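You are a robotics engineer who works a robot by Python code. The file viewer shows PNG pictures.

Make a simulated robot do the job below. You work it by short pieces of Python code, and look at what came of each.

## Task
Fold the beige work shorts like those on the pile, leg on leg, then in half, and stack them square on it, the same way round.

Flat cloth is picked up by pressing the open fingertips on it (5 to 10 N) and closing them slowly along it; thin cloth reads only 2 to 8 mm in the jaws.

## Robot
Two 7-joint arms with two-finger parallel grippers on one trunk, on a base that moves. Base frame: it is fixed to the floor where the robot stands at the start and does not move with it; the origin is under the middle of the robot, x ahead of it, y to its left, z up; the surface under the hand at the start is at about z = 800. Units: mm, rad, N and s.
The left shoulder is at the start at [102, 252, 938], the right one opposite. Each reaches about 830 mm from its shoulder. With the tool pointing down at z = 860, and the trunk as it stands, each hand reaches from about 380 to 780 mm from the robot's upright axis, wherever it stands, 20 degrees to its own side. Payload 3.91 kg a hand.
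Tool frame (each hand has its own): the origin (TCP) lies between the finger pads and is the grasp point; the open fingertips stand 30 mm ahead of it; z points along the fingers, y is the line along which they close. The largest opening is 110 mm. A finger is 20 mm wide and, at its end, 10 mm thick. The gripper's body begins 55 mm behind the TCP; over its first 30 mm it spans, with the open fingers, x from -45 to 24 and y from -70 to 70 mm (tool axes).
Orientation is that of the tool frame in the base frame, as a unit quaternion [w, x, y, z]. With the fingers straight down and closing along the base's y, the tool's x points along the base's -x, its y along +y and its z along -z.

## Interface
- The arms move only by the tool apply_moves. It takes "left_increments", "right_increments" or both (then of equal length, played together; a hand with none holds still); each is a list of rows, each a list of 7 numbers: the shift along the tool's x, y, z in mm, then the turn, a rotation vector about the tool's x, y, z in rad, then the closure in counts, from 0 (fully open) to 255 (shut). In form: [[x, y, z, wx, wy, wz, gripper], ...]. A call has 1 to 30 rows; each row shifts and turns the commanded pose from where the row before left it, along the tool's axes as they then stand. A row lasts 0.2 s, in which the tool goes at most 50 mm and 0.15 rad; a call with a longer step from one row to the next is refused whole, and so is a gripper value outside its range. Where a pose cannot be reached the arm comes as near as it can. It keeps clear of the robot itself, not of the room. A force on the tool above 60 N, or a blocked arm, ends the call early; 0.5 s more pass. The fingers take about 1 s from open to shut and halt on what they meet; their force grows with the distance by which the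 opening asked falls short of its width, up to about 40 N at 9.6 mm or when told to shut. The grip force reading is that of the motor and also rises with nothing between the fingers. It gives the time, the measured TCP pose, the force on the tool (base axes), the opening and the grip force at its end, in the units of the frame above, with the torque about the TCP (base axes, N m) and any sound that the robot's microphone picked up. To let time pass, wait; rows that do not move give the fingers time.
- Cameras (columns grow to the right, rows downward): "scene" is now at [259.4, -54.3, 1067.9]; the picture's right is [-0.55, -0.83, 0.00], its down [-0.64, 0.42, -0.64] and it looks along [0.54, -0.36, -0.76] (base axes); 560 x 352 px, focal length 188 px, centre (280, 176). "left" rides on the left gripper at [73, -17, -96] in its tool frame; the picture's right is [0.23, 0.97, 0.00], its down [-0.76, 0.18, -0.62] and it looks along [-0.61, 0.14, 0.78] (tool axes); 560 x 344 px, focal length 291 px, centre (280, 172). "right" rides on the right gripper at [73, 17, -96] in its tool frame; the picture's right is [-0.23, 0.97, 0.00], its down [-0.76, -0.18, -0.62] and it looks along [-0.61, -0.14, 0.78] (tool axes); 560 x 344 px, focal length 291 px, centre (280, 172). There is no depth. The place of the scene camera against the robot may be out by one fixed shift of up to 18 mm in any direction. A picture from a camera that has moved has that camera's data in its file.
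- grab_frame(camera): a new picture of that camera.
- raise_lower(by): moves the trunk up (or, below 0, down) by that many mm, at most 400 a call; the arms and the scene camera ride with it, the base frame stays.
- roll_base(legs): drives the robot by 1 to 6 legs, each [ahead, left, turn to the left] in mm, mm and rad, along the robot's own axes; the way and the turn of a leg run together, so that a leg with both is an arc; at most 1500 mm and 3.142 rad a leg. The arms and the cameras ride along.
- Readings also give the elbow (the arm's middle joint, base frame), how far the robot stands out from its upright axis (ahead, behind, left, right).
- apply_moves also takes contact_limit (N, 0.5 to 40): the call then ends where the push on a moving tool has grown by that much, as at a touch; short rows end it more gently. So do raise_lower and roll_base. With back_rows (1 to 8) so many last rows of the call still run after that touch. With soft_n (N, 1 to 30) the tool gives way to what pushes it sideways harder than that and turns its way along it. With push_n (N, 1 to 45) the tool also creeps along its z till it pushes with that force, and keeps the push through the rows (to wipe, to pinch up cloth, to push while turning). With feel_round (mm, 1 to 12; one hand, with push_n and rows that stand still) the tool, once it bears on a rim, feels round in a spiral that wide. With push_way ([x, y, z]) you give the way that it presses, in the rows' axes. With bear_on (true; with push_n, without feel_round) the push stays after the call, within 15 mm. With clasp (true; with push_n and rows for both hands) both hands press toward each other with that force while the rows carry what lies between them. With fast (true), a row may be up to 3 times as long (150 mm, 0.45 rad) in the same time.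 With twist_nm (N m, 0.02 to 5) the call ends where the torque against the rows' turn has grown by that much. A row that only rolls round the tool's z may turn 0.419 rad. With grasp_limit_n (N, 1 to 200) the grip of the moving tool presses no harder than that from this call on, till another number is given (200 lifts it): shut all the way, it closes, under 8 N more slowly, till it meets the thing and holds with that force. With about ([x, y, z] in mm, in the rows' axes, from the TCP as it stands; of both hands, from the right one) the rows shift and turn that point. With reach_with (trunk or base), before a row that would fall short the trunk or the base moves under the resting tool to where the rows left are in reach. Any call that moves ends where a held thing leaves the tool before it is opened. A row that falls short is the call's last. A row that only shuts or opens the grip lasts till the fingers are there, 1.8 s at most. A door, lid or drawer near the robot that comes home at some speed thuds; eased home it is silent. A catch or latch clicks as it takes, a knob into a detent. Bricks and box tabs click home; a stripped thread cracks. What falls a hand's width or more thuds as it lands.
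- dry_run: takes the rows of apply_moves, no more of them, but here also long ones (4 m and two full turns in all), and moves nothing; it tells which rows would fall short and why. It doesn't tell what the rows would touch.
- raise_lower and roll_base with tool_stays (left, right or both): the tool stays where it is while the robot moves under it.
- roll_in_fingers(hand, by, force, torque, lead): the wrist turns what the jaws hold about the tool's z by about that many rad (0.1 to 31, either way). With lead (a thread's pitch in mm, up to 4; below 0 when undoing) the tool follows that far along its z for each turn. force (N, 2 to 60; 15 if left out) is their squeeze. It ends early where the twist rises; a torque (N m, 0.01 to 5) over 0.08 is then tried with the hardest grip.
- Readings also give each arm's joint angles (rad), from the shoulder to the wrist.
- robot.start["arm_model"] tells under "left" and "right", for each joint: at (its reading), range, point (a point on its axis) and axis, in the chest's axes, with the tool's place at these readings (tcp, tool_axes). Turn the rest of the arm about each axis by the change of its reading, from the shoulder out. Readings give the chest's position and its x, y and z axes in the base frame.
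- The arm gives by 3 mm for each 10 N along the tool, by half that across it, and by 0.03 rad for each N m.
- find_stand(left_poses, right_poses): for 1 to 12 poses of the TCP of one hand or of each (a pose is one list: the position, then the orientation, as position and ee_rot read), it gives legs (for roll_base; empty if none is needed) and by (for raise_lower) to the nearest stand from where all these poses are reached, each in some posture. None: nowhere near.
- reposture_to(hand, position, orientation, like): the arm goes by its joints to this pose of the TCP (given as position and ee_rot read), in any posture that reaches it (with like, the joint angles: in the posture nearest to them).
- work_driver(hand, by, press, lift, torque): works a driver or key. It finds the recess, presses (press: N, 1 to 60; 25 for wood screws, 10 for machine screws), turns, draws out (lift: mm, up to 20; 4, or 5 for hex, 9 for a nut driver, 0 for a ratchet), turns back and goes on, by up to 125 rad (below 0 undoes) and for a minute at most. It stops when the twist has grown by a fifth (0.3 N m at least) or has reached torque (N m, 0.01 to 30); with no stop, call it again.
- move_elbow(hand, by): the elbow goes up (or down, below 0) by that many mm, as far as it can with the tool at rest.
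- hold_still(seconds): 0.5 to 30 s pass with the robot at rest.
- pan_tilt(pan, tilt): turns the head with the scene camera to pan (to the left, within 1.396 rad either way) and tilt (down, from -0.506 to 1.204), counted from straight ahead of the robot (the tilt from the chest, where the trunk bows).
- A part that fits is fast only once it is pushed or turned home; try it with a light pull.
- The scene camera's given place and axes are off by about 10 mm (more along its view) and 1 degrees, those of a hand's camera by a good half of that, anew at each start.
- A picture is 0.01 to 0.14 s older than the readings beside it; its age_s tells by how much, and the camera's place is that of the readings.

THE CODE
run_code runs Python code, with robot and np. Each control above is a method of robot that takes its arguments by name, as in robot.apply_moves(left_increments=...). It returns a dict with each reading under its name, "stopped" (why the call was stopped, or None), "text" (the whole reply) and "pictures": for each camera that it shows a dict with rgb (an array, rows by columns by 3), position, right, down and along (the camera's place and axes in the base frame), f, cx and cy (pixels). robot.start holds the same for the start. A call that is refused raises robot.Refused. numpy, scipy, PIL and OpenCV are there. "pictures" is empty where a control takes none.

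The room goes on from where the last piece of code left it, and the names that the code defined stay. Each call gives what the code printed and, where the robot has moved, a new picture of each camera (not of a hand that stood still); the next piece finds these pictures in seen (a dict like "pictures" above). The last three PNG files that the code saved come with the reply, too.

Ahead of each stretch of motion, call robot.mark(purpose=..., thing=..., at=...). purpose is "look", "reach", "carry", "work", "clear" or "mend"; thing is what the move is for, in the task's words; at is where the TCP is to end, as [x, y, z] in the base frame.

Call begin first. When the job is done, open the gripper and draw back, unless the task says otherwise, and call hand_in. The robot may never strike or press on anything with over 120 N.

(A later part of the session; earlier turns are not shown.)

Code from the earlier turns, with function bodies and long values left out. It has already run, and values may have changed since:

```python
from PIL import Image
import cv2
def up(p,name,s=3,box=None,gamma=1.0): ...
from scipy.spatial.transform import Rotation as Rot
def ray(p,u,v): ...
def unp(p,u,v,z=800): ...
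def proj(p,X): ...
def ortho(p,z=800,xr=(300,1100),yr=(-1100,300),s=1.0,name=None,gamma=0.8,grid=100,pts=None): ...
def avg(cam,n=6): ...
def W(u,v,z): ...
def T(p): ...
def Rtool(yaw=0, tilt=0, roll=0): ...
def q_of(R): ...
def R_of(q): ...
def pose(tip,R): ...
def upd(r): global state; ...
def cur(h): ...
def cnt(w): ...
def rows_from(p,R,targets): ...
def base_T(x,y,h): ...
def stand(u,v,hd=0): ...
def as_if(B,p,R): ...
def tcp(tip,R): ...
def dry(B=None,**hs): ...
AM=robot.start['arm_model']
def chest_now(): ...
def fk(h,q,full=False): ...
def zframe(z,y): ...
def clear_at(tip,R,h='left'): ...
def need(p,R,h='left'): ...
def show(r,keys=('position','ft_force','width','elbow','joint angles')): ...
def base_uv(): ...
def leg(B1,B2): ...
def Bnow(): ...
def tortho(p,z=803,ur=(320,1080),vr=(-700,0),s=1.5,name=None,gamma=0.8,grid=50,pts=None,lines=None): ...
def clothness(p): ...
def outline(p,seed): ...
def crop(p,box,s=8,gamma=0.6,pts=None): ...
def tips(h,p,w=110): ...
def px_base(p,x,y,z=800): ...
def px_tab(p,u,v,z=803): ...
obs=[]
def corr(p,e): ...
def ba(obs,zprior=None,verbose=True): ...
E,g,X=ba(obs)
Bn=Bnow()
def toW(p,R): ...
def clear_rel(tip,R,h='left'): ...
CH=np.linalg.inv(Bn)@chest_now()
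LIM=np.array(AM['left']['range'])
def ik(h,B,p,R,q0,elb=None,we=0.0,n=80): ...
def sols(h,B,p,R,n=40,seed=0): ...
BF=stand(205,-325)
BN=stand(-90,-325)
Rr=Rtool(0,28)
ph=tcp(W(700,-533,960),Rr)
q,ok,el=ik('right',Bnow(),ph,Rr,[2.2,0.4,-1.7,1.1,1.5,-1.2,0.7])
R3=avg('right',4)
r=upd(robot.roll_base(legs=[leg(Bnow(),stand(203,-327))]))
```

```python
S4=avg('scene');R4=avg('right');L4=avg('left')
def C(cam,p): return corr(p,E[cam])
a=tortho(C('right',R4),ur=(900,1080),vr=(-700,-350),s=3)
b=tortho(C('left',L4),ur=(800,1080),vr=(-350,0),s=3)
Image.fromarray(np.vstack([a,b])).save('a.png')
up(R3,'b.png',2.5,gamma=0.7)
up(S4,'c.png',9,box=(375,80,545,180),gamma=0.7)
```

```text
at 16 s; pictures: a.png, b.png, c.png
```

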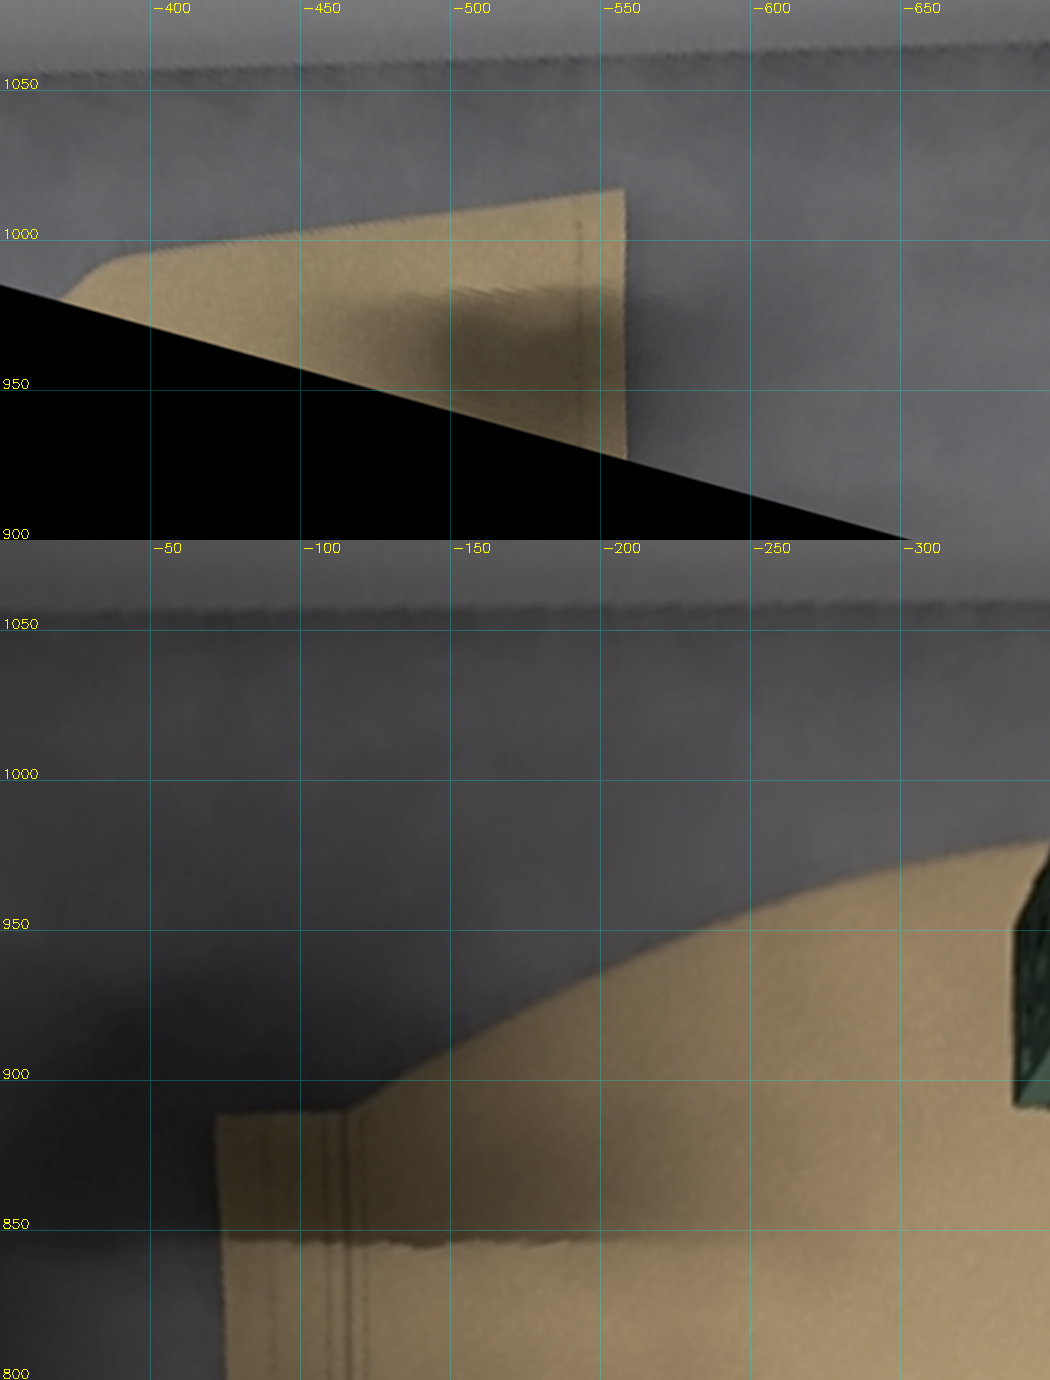

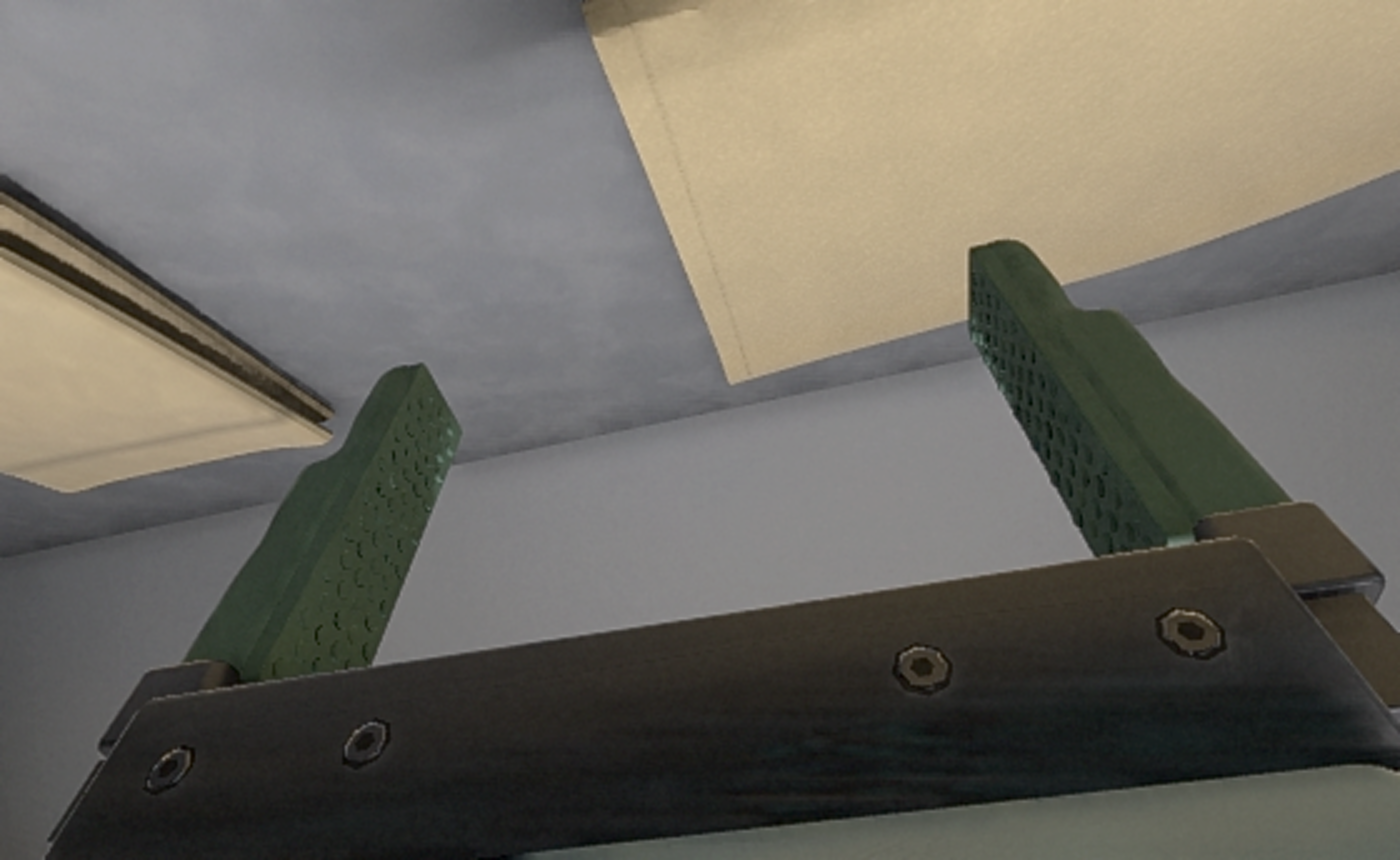

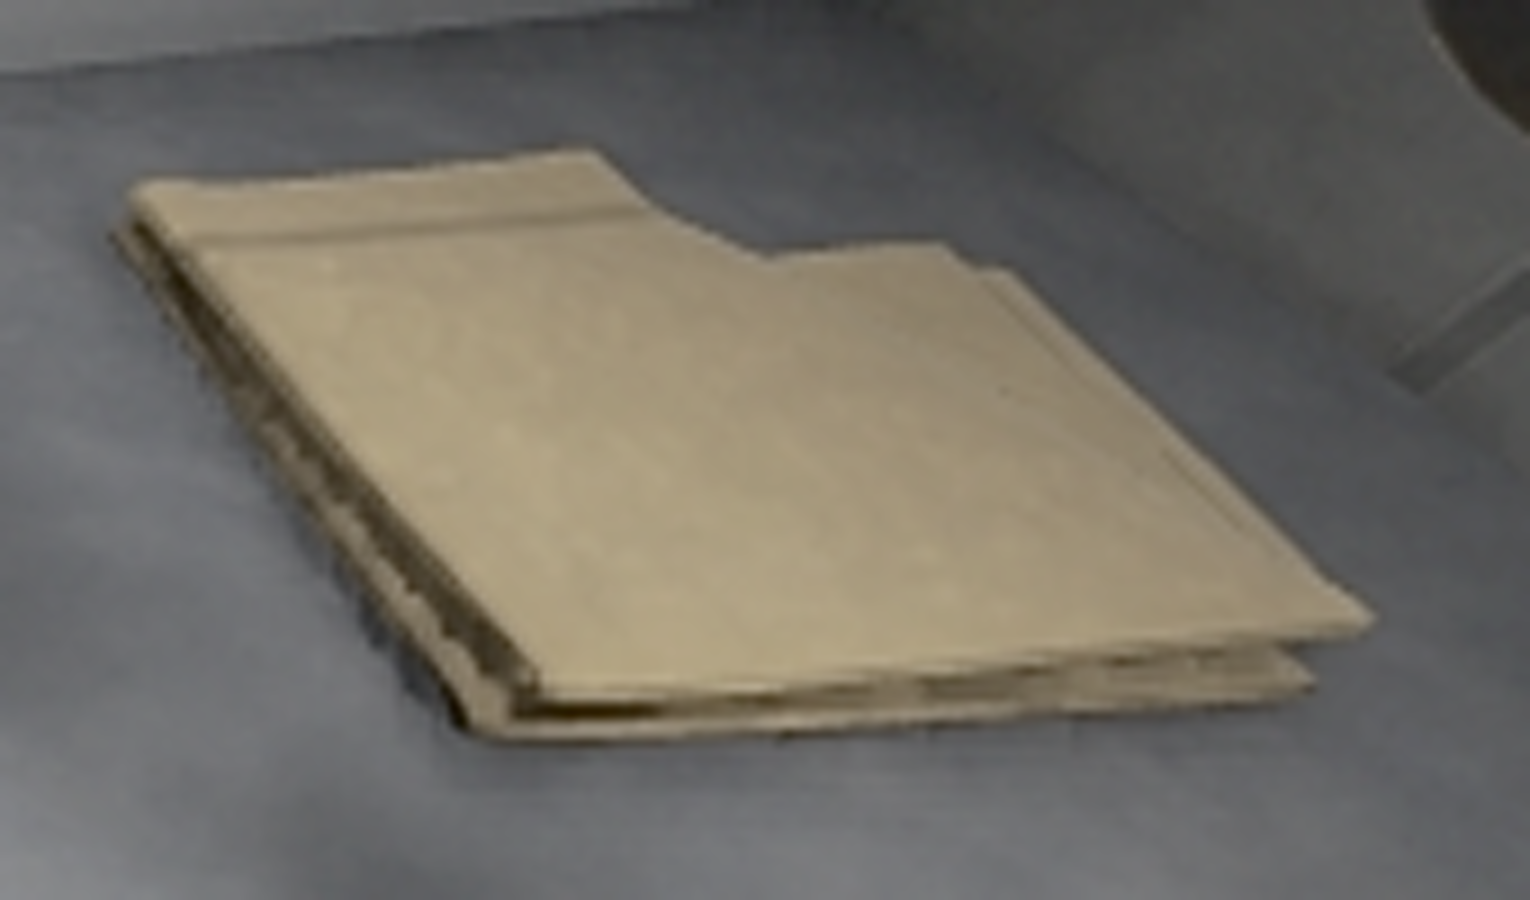

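```python
obs.append(('right',R3,'hfo',np.array([731/2.5,384/2.5])))
obs.append(('right',R4,'hfo',px_tab(C('right',R4),1017,-558.3)))
obs.append(('left',L4,'wf',px_tab(C('left',L4),888.3,-72)))
E,g,X=ba(obs)
from scipy.spatial.transform import Slerp
def tip_now(h):
    p,R=cur(h);return T(p+30*R[:,2]),R
cmd={}
def seg(a,b,n,ease=True):
    # a,b: (tip uvz, R, width)
    sl=Slerp([0,1],Rot.from_matrix([a[1],b[1]]));out=[]
    for i in range(1,n+1):
        s=i/n
        if ease: s=0.5*s+0.5*(0.5-0.5*np.cos(np.pi*s))
        out.append((np.array(a[0])*(1-s)+np.array(b[0])*s,sl(s).as_matrix(),a[2]*(1-s)+b[2]*s))
    return out
def mk(h,way):
    return rows_from(*cur(h),[(tcp(W(*t),R),R,cnt(w)) for t,R,w in way])
def go(left=None,right=None,check=True,**kw):
    a={}
    if left is not None: a['left_increments']=mk('left',left)
    if right is not None: a['right_increments']=mk('right',right)
    if check:
        d=robot.dry_run(**a)['text']
        if 'fall short' in d: print('DRY:',d);return None
    r=upd(robot.apply_moves(**a,**kw));show(r);return r
def here(h,w): t,R=tip_now(h);return (t,R,w)
Rl=Rtool(0,5);Rr=Rtool(0,28)
wl=seg(here('left',110),((874,-117,835),Rl,60),9)
wr=seg(here('right',110),((995,-520,835),Rr,60),9)
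print(robot.dry_run(left_increments=mk('left',wl+[((874,-117,797),Rl,60)]),right_increments=mk('right',wr+[((998,-520,797),Rr,60),((998,-490,797),Rr,60)]))['text'])
```

```text
cost 19.437628198674034 121 g [ 28.4   9.4 804.5]
scene [  4.021   9.605 -12.122  -0.013  -0.019  -0.004  -6.611   0.055   5.51 ]
left [ 2.991 -4.084  2.915  0.006 -0.004 -0.004]
right [-1.16  -2.5   -5.54   0.003  0.013  0.   ]
T [ 690.4 -120.3  804.7]
cr [ 691.9 -371.3  803.8]
hfi [ 727.2 -560.5  804.3]
hfo [1009.6 -556.4  809.7]
hni [ 657.5 -562.3  804.5]
hno [ 378.3 -566.6  806.8]
wf [882.6 -77.8 815. ]
wn [487.5 -82.6 807.3]
Traceback (most recent call last):
  File "code19", line 32, in <module>
    print(robot.dry_run(left_increments=mk('left',wl+[((874,-117,797),Rl,60)]),right_increments=mk('right',wr+[((998,-520,797),Rr,60),((998,-490,797),Rr,60)]))['text'])
          ~~~~~~~~~~~~~^^^^^^^^^^^^^^^^^^^^^^^^^^^^^^^^^^^^^^^^^^^^^^^^^^^^^^^^^^^^^^^^^^^^^^^^^^^^^^^^^^^^^^^^^^^^^^^^^^^^^^^^^^^^^^^^^^^^^^^^^^^^^^^^^^^^^^^^
Refused: give rows for one hand, or as many for the one as for the other
at 16 s; pictures: none, as the robot has not moved
```

```python
wl=seg(here('left',110),((871,-117,835),Rl,60),9)
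wr=seg(here('right',110),((996,-517,835),Rr,60),9)
d=robot.dry_run(left_increments=mk('left',wl+[((871,-117,797),Rl,60),((871,-147,797),Rl,60)]),right_increments=mk('right',wr+[((998,-517,797),Rr,60),((998,-487,797),Rr,60)]))['text'];print(d)
if 'fall short' not in d:
    robot.mark(purpose="reach",thing="waist and hem corners of the far leg",at=list(tcp(W(996,-517,835),Rr)))
    r=go(wl,wr)
    R5=avg('right',4);L5=avg('left',4)
    a=tortho(C('right',R5),z=805,ur=(930,1060),vr=(-620,-420),s=4,grid=20)
    b=tortho(C('left',L5),z=807,ur=(800,930),vr=(-230,-30),s=4,grid=20)
    Image.fromarray(np.hstack([b,a])).save('a.png')
```

```text
every row is in reach
t 18.5 stopped: None base [273.5, -271.5, 0.244]
  left tip(uvz) [ 870.3 -117.   835.7] F [0.1, -0.3, 0.3] w 60.1 gf 0.0 elbow [ 588.   37. 1103.] q [2.203, 0.433, -1.854, 1.082, 1.714, -1.328, 0.634]
  right tip(uvz) [ 995.8 -516.5  835.5] F [-0.7, -0.5, -0.2] w 60.0 gf 0.1 elbow [ 605. -624. 1058.] q [2.044, 0.222, -1.62, 0.674, 1.342, -1.045, 0.524]
  ["left joints allow a turn about the tool's z of: [3.491, -2.443]", "right joints allow a turn about the tool's z of: [2.443, -3.491]"]
at 18 s; pictures: scene, right, left, a.png
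```

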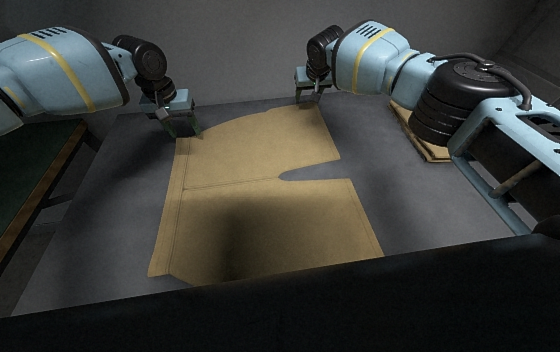

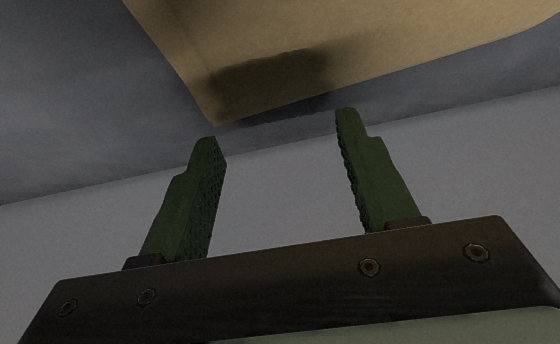

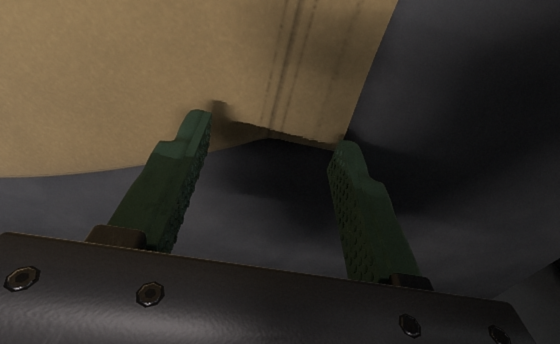

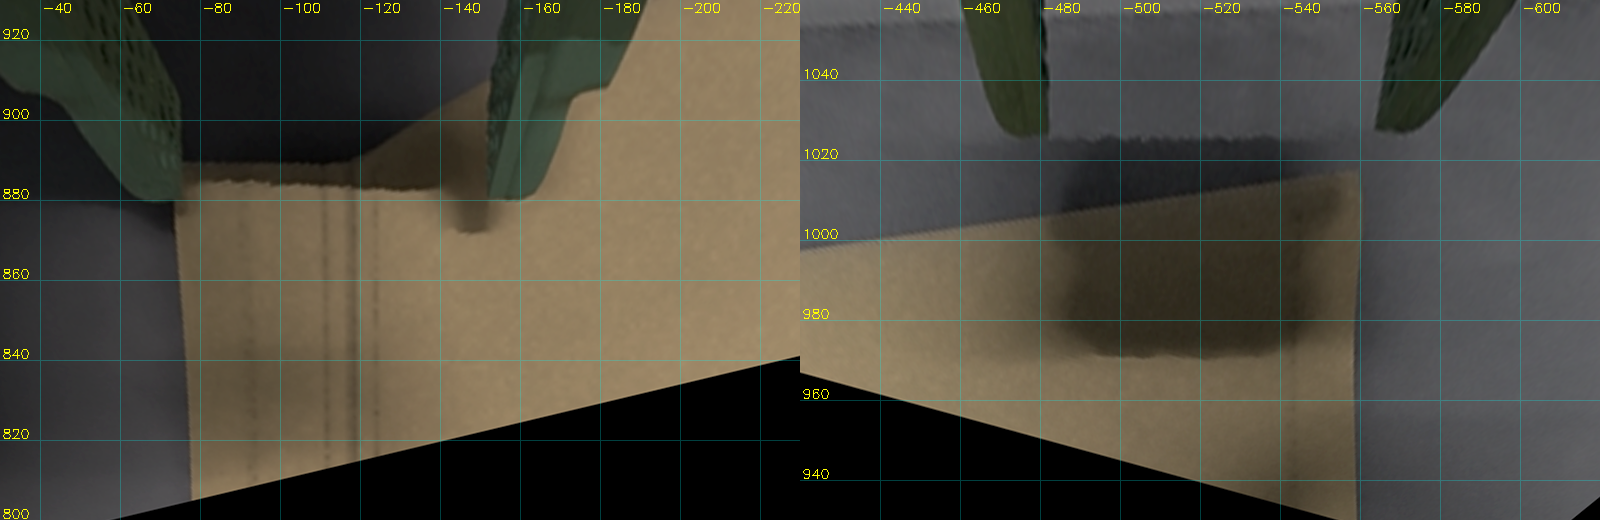

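```python
robot.mark(purpose="reach",thing="waist and hem corners of the far leg",at=list(tcp(W(999,-518,805),Rr)))
wl=seg(here('left',60),((873,-116,812),Rl,60),2,False)+seg(((873,-116,812),Rl,60),((873,-116,794),Rl,60),9,False)
wr=seg(here('right',60),((999,-518,816),Rr,60),2,False)+seg(((999,-518,816),Rr,60),((999,-518,798),Rr,60),9,False)
r=go(wl,wr,contact_limit=4)
```

```text
t 20.9 stopped: stopped in row 7 (left hand): the force on the tool changed by as much as was asked; the commanded pose now lies on the row's line, as far along as the tool got base [273.5, -271.5, 0.244]
  left tip(uvz) [ 873.  -115.8  807.9] F [-0.1, 0.4, 1.6] w 60.1 gf 0.0 elbow [ 590.   34. 1087.] q [2.154, 0.422, -1.854, 1.065, 1.676, -1.286, 0.635]
  right tip(uvz) [ 998.8 -518.7  810.6] F [-0.6, -0.5, 0.3] w 60.0 gf 0.1 elbow [ 605. -614. 1043.] q [1.998, 0.188, -1.607, 0.599, 1.328, -1.005, 0.496]
  ["left joints allow a turn about the tool's z of: [3.491, -2.443]", "right joints allow a turn about the tool's z of: [2.443, -3.491]", "stopped in row 7 (left hand): the force on the tool changed by as much as was asked; the commanded pose now lies on the row's line, as far along as the tool got"]
at 21 s; pictures: scene, right, left
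```

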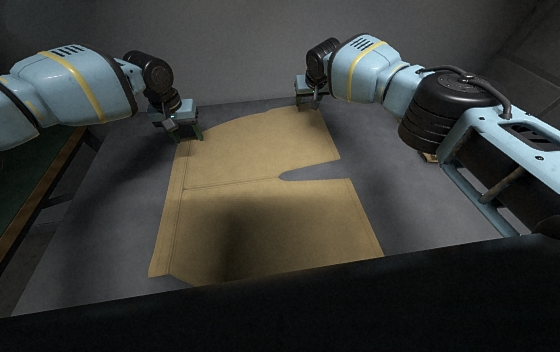

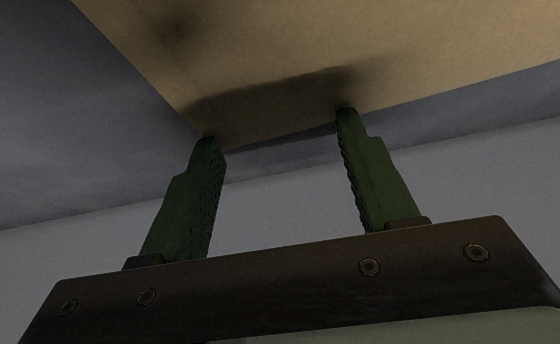

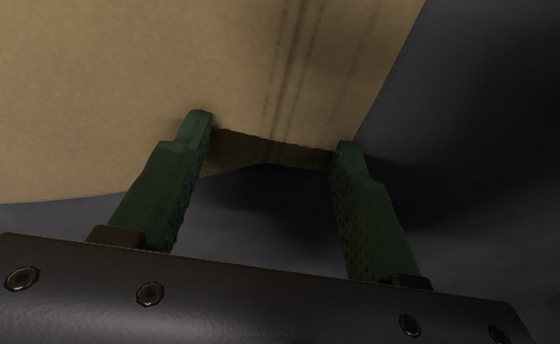

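```python
robot.mark(purpose="work",thing="pinch the far leg's waist and hem corners",at=list(tcp(W(999,-490,807),Rr)))
def pinch_rows(w0,sgn,n=12,still=5,end=3):
    rows=[[0,0,0,0,0,0,cnt(w0)] for i in range(still)]
    for i in range(1,n+1):
        w=w0*(1-i/n); rows.append([0,sgn*(w0-4)/2/n,0,0,0,0,cnt(w)])
    return rows+[[0,0,0,0,0,0,255] for i in range(end)]
r=upd(robot.apply_moves(left_increments=pinch_rows(60,-1),right_increments=pinch_rows(60,+1),push_n=7));show(r)
a=np.hstack([crop(r['pictures']['left'],(150,40,410,240),3),crop(r['pictures']['right'],(150,40,410,240),3)]);Image.fromarray(a).save('a.png')
```

```text
t 25.3 stopped: None base [273.4, -271.5, 0.244]
  left tip(uvz) [ 872.1 -142.4  808.1] F [-0.7, 1.3, 6.8] w 7.8 gf 30.3 elbow [ 596.   17. 1085.] q [2.145, 0.37, -1.841, 1.049, 1.66, -1.293, 0.675]
  right tip(uvz) [1002.9 -491.4  809.2] F [-1.2, -2.5, 7.9] w 3.0 gf 39.7 elbow [ 606. -578. 1040.] q [1.988, 0.082, -1.595, 0.475, 1.311, -0.995, 0.482]
  ["left joints allow a turn about the tool's z of: [3.665, -2.269]", "right joints allow a turn about the tool's z of: [2.443, -3.491]"]
Traceback (most recent call last):
  File "code22", line 9, in <module>
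    a=np.hstack([crop(r['pictures']['left'],(150,40,410,240),3),crop(r['pictures']['right'],(150,40,410,240),3)]);Image.fromarray(a).save('a.png')
                      ~~~~~~~~~~~~~^^^^^^^^
KeyError: 'left'
at 25 s; pictures: scene, right, left
```

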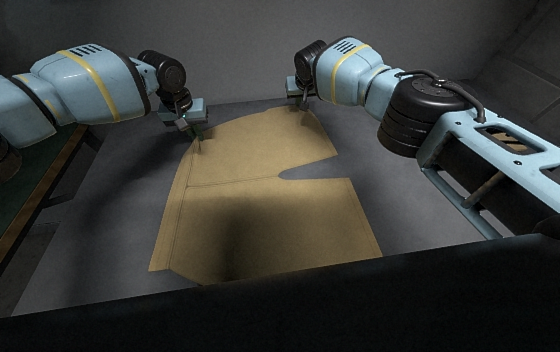

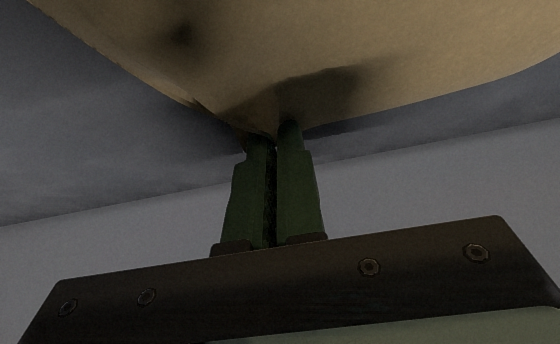

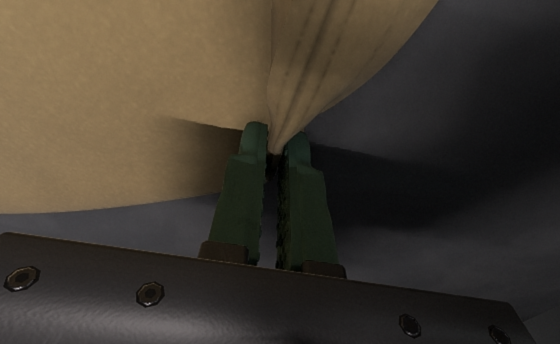

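```python
S6=avg('scene',4);R6=avg('right',4);L6=avg('left',4)
a=np.hstack([crop(L6,(150,40,410,240),3),crop(R6,(150,40,410,240),3,0.45)]);Image.fromarray(a).save('a.png')
a=np.hstack([tortho(C('scene',S4),z=805,s=1.1),tortho(C('scene',S6),z=805,s=1.1)]);Image.fromarray(a).save('b.png')
```

```text
at 25 s; pictures: a.png, b.png
```

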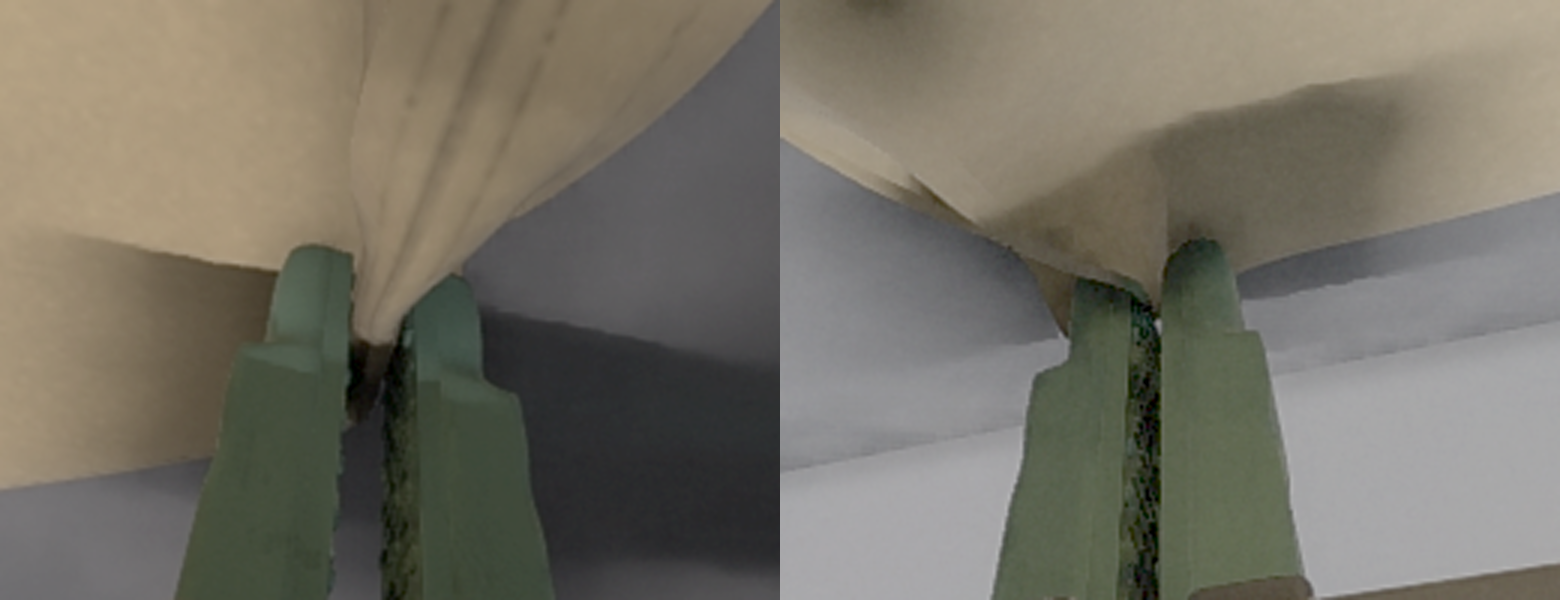

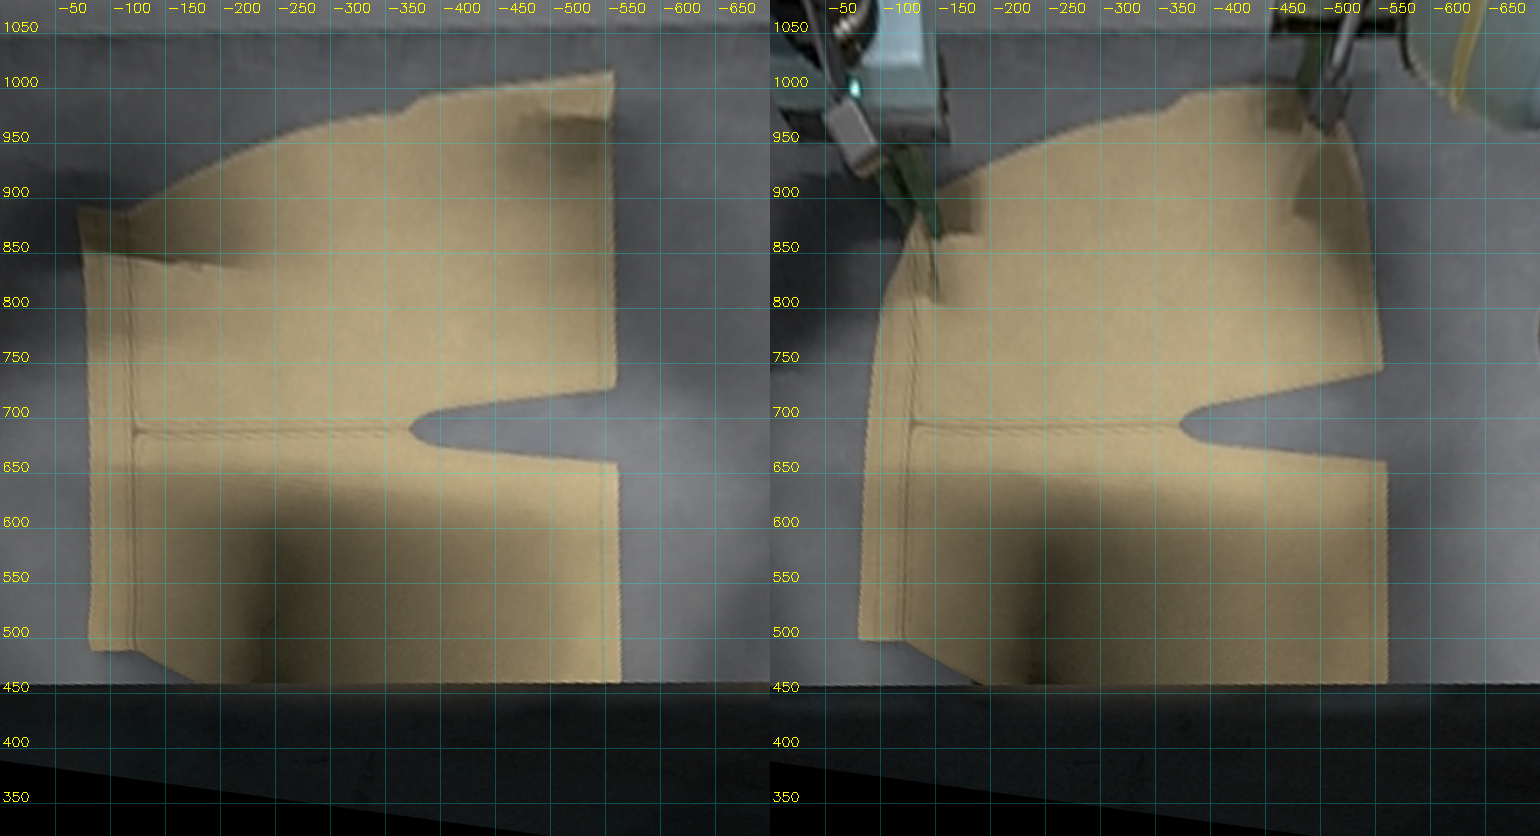

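```python
def sup(phi,p=1.45):
    c,s=np.cos(phi),np.sin(phi);rr=(abs(c)**p+abs(s)**p)**(-1/p);return rr*c,rr*s
def smooth(n): 
    s=np.arange(1,n+1)/n;return 0.5*s+0.5*(0.5-0.5*np.cos(np.pi*s))
u0=696;wl=[];wr=[]
for s in smooth(15):
    x,h=sup(s*np.pi/2)
    wl.append(((u0+176*x,-142.5,808+160*h),Rtool(0,5+23*s),0))
    wr.append(((u0+305*x,-491.5,809+264*h),Rtool(0,28+7*s),0))
robot.mark(purpose="work",thing="fold the far leg onto the near leg",at=list(tcp(W(*wr[-1][0]),wr[-1][1])))
r=go(wl,wr)
```

```text
t 28.8 stopped: None base [273.4, -271.5, 0.244]
  left tip(uvz) [ 697.6 -142.7  965.2] F [0.1, -0.3, -0.2] w 4.6 gf 39.9 elbow [ 499.  152. 1178.] q [2.543, 0.838, -1.789, 2.227, 1.389, -1.386, 1.414]
  right tip(uvz) [ 698.5 -494.2 1070.1] F [-0.7, -0.5, -0.4] w 3.0 gf 39.9 elbow [ 511. -791. 1188.] q [2.519, 0.771, -1.447, 2.161, 1.452, -1.628, 1.375]
  ["left joints allow a turn about the tool's z of: [4.363, -1.571]", "right joints allow a turn about the tool's z of: [1.571, -4.363]"]
at 29 s; pictures: scene, right, left
```

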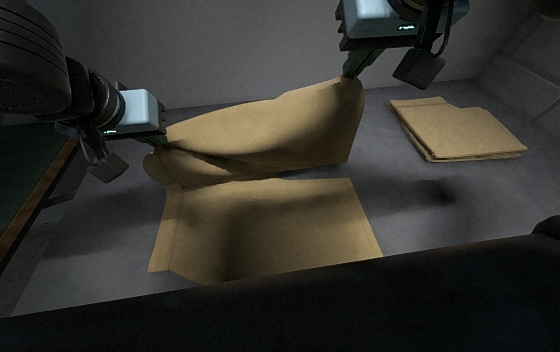

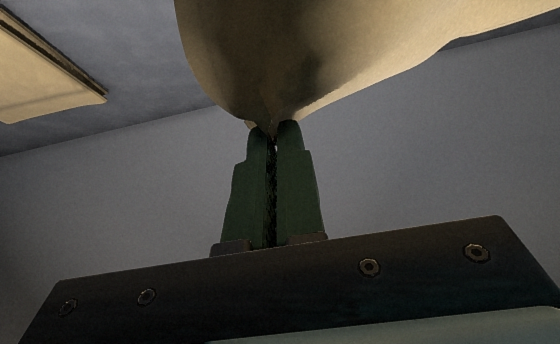

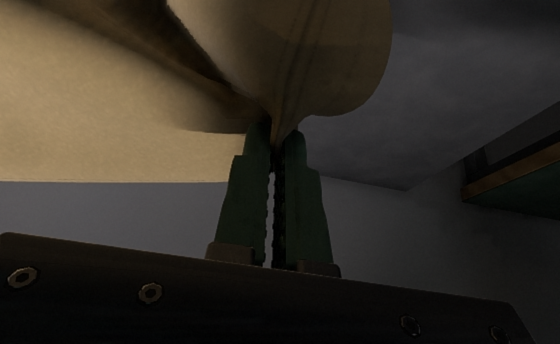

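```python
up(seen['scene'],'a.png',4,box=(110,40,410,300),gamma=0.7)
tl,Rl_=tip_now('left');tr,Rr_=tip_now('right')
d=robot.dry_run(left_increments=mk('left',[(tl+[280,0,0],Rl_,0)]),right_increments=mk('right',[(tr+[280,0,0],Rr_,0)]))['text'];print(d)
if 'fall short' not in d:
    robot.mark(purpose="work",thing="fold the far leg onto the near leg",at=list(cur('right')[0]))
    r=upd(robot.roll_base(legs=[[-275,0,0]],tool_stays='both'));show(r);print(base_uv())
    S7=avg('scene',4);up(S7,'b.png',4,box=(110,20,410,260),gamma=0.7)
```

```text
every row is in reach
t 37.0 stopped: None base [9.4, -335.7, 0.242]
  left tip(uvz) [ 697.5 -141.9  964.9] F [0.0, -0.4, -0.6] w 4.6 gf 40.5 elbow [ 320.   -2. 1141.] q [2.306, 0.309, -1.733, 0.881, 1.513, -1.203, 0.606]
  right tip(uvz) [ 698.3 -492.3 1070.1] F [-0.6, -0.6, -0.6] w 3.0 gf 40.0 elbow [ 317. -641. 1169.] q [2.368, 0.274, -1.503, 0.871, 1.337, -1.339, 0.607]
(np.float64(-72.09240052581409), np.float64(-328.00234112948885), np.float64(-0.1344213578340789))
at 38 s; pictures: scene, a.png, b.png
```

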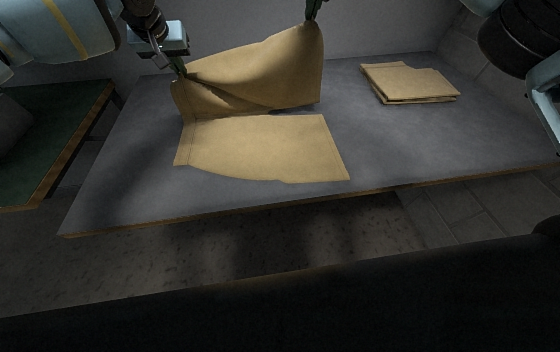

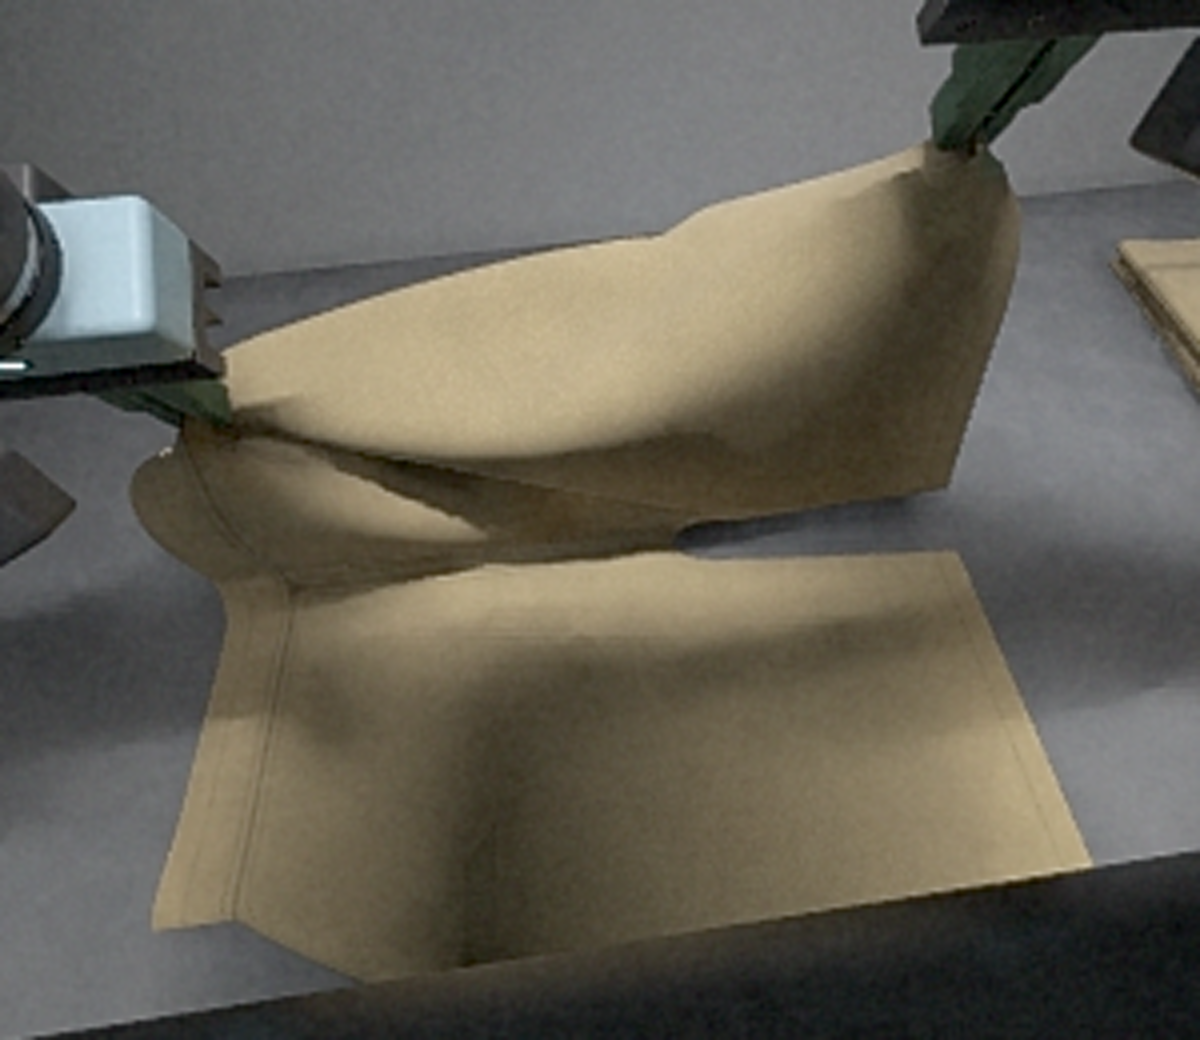

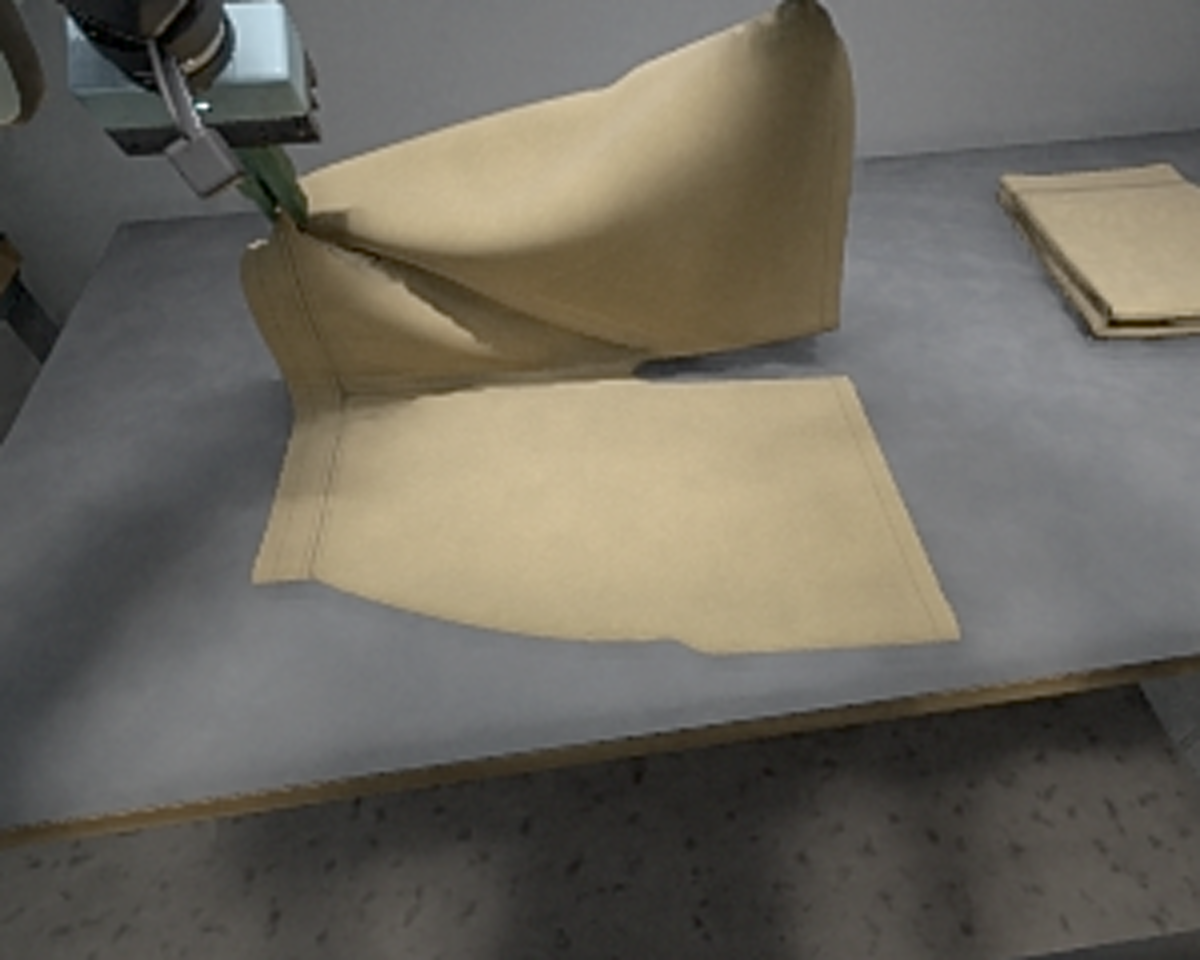

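```python
wl=[];wr=[]
for s in smooth(15):
    x,h=sup((1-s)*np.pi/2,1.55)
    k=min(1,s*1.15)
    wl.append(((697-154*x,-142.5+2*s,848+(966-848)*h),Rtool(0,28+32*k),0))
    wr.append(((698-270*x,-492-3*s,842+(1071-842)*h),Rtool(0,35+38*k),0))
robot.mark(purpose="work",thing="fold the far leg onto the near leg",at=list(tcp(W(*wr[-1][0]),wr[-1][1])))
r=go(wl,wr)
if r:
    S8=avg('scene',4);up(S8,'a.png',5,box=(120,60,410,240),gamma=0.7)
    tortho(C('scene',S8),z=810,name='b.png');
```

```text
t 41.5 stopped: None base [9.3, -335.7, 0.242]
  left tip(uvz) [ 542.1 -140.7  848.6] F [-0.2, -0.8, -0.2] w 4.6 gf 40.3 elbow [ 260.  132. 1068.] q [2.1, 0.756, -1.96, 2.065, 0.248, -1.213, 1.77]
  right tip(uvz) [ 427.7 -494.7  842.2] F [-1.7, -1.0, 0.1] w 3.0 gf 40.0 elbow [ 249. -787. 1004.] q [1.859, 0.749, -2.025, 2.386, -0.262, -1.669, 1.883]
  ["left joints allow a turn about the tool's z of: [5.236, -2.967]", "right joints allow a turn about the tool's z of: [2.793, -5.411]"]
at 42 s; pictures: scene, right, left, a.png, b.png
```

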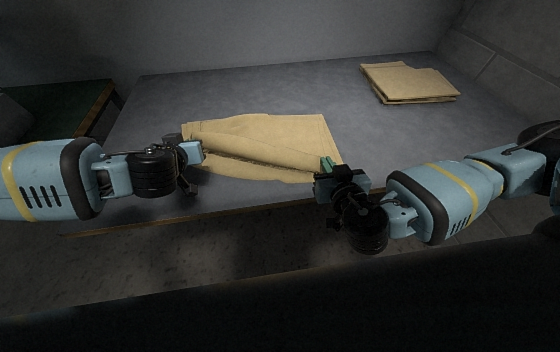

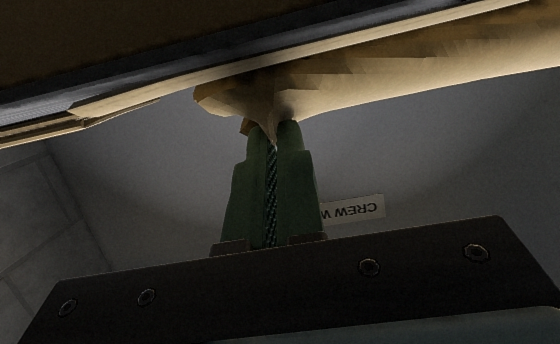

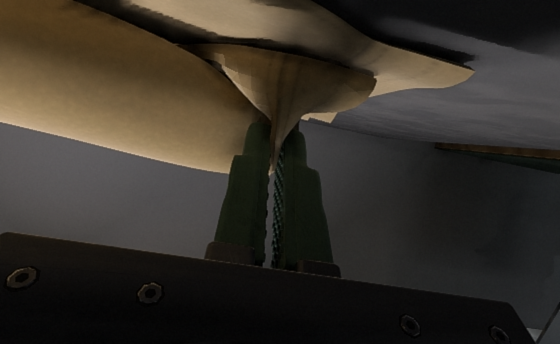

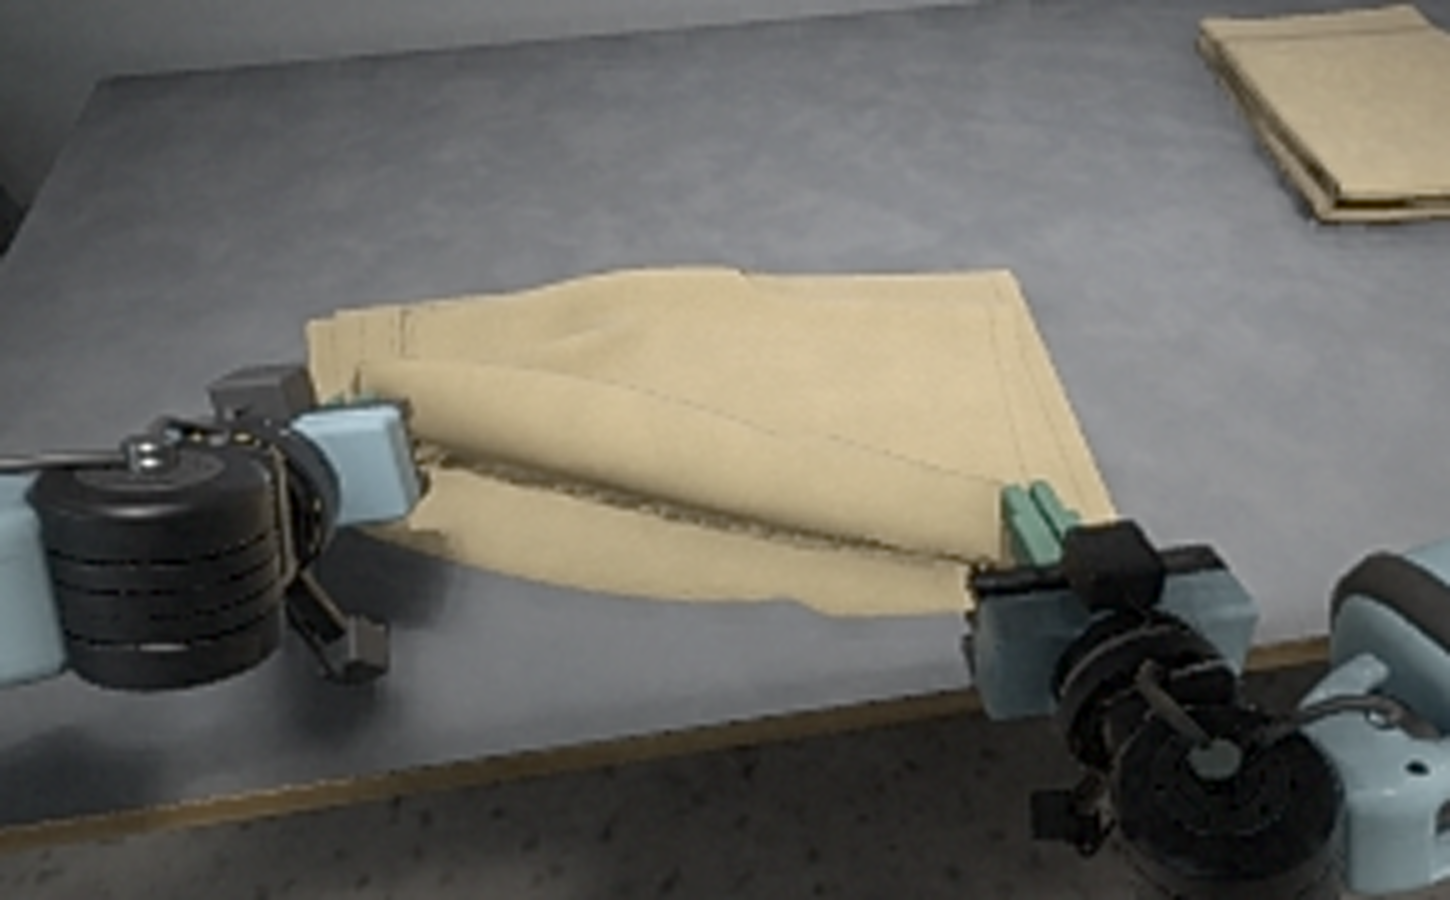

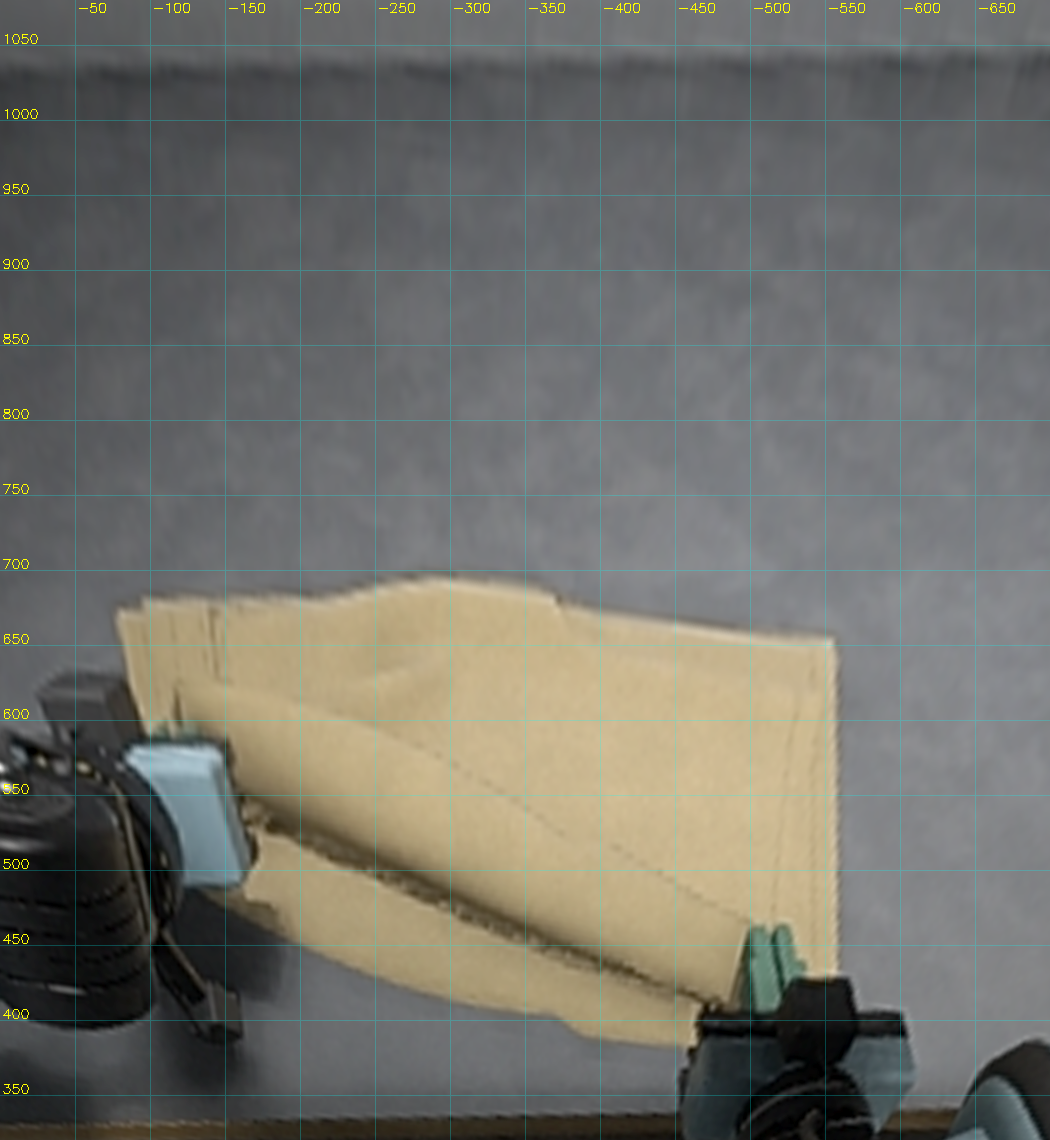

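```python
S8=avg('scene',16);L8=avg('left',4);R8=avg('right',4)
def enh(im,sig=12,k=4):
    g=im.astype(np.float32).mean(-1);b=cv2.GaussianBlur(g,(0,0),sig)
    return np.clip(128+k*(g-b),0,255).astype(np.uint8)
a=tortho(C('scene',S8),z=806,ur=(350,750),vr=(-620,-40),s=2.5,grid=0)
b=tortho(C('scene',S7),z=806,ur=(350,750),vr=(-620,-40),s=2.5,grid=50)
e=np.dstack([enh(a,8,8)]*3)
for u in range(350,750,50): cv2.putText(e,str(u),(2,int((750-u)*2.5)),0,0.5,(255,255,0),1);cv2.line(e,(0,int((750-u)*2.5)),(30,int((750-u)*2.5)),(255,255,0),1)
Image.fromarray(e).save('a.png');Image.fromarray(b).save('b.png')
Image.fromarray(np.vstack([crop(L8,(0,0,560,220),2,0.6),crop(R8,(0,0,560,220),2,0.6)])).save('c.png')
```

```text
at 42 s; pictures: a.png, b.png, c.png
```

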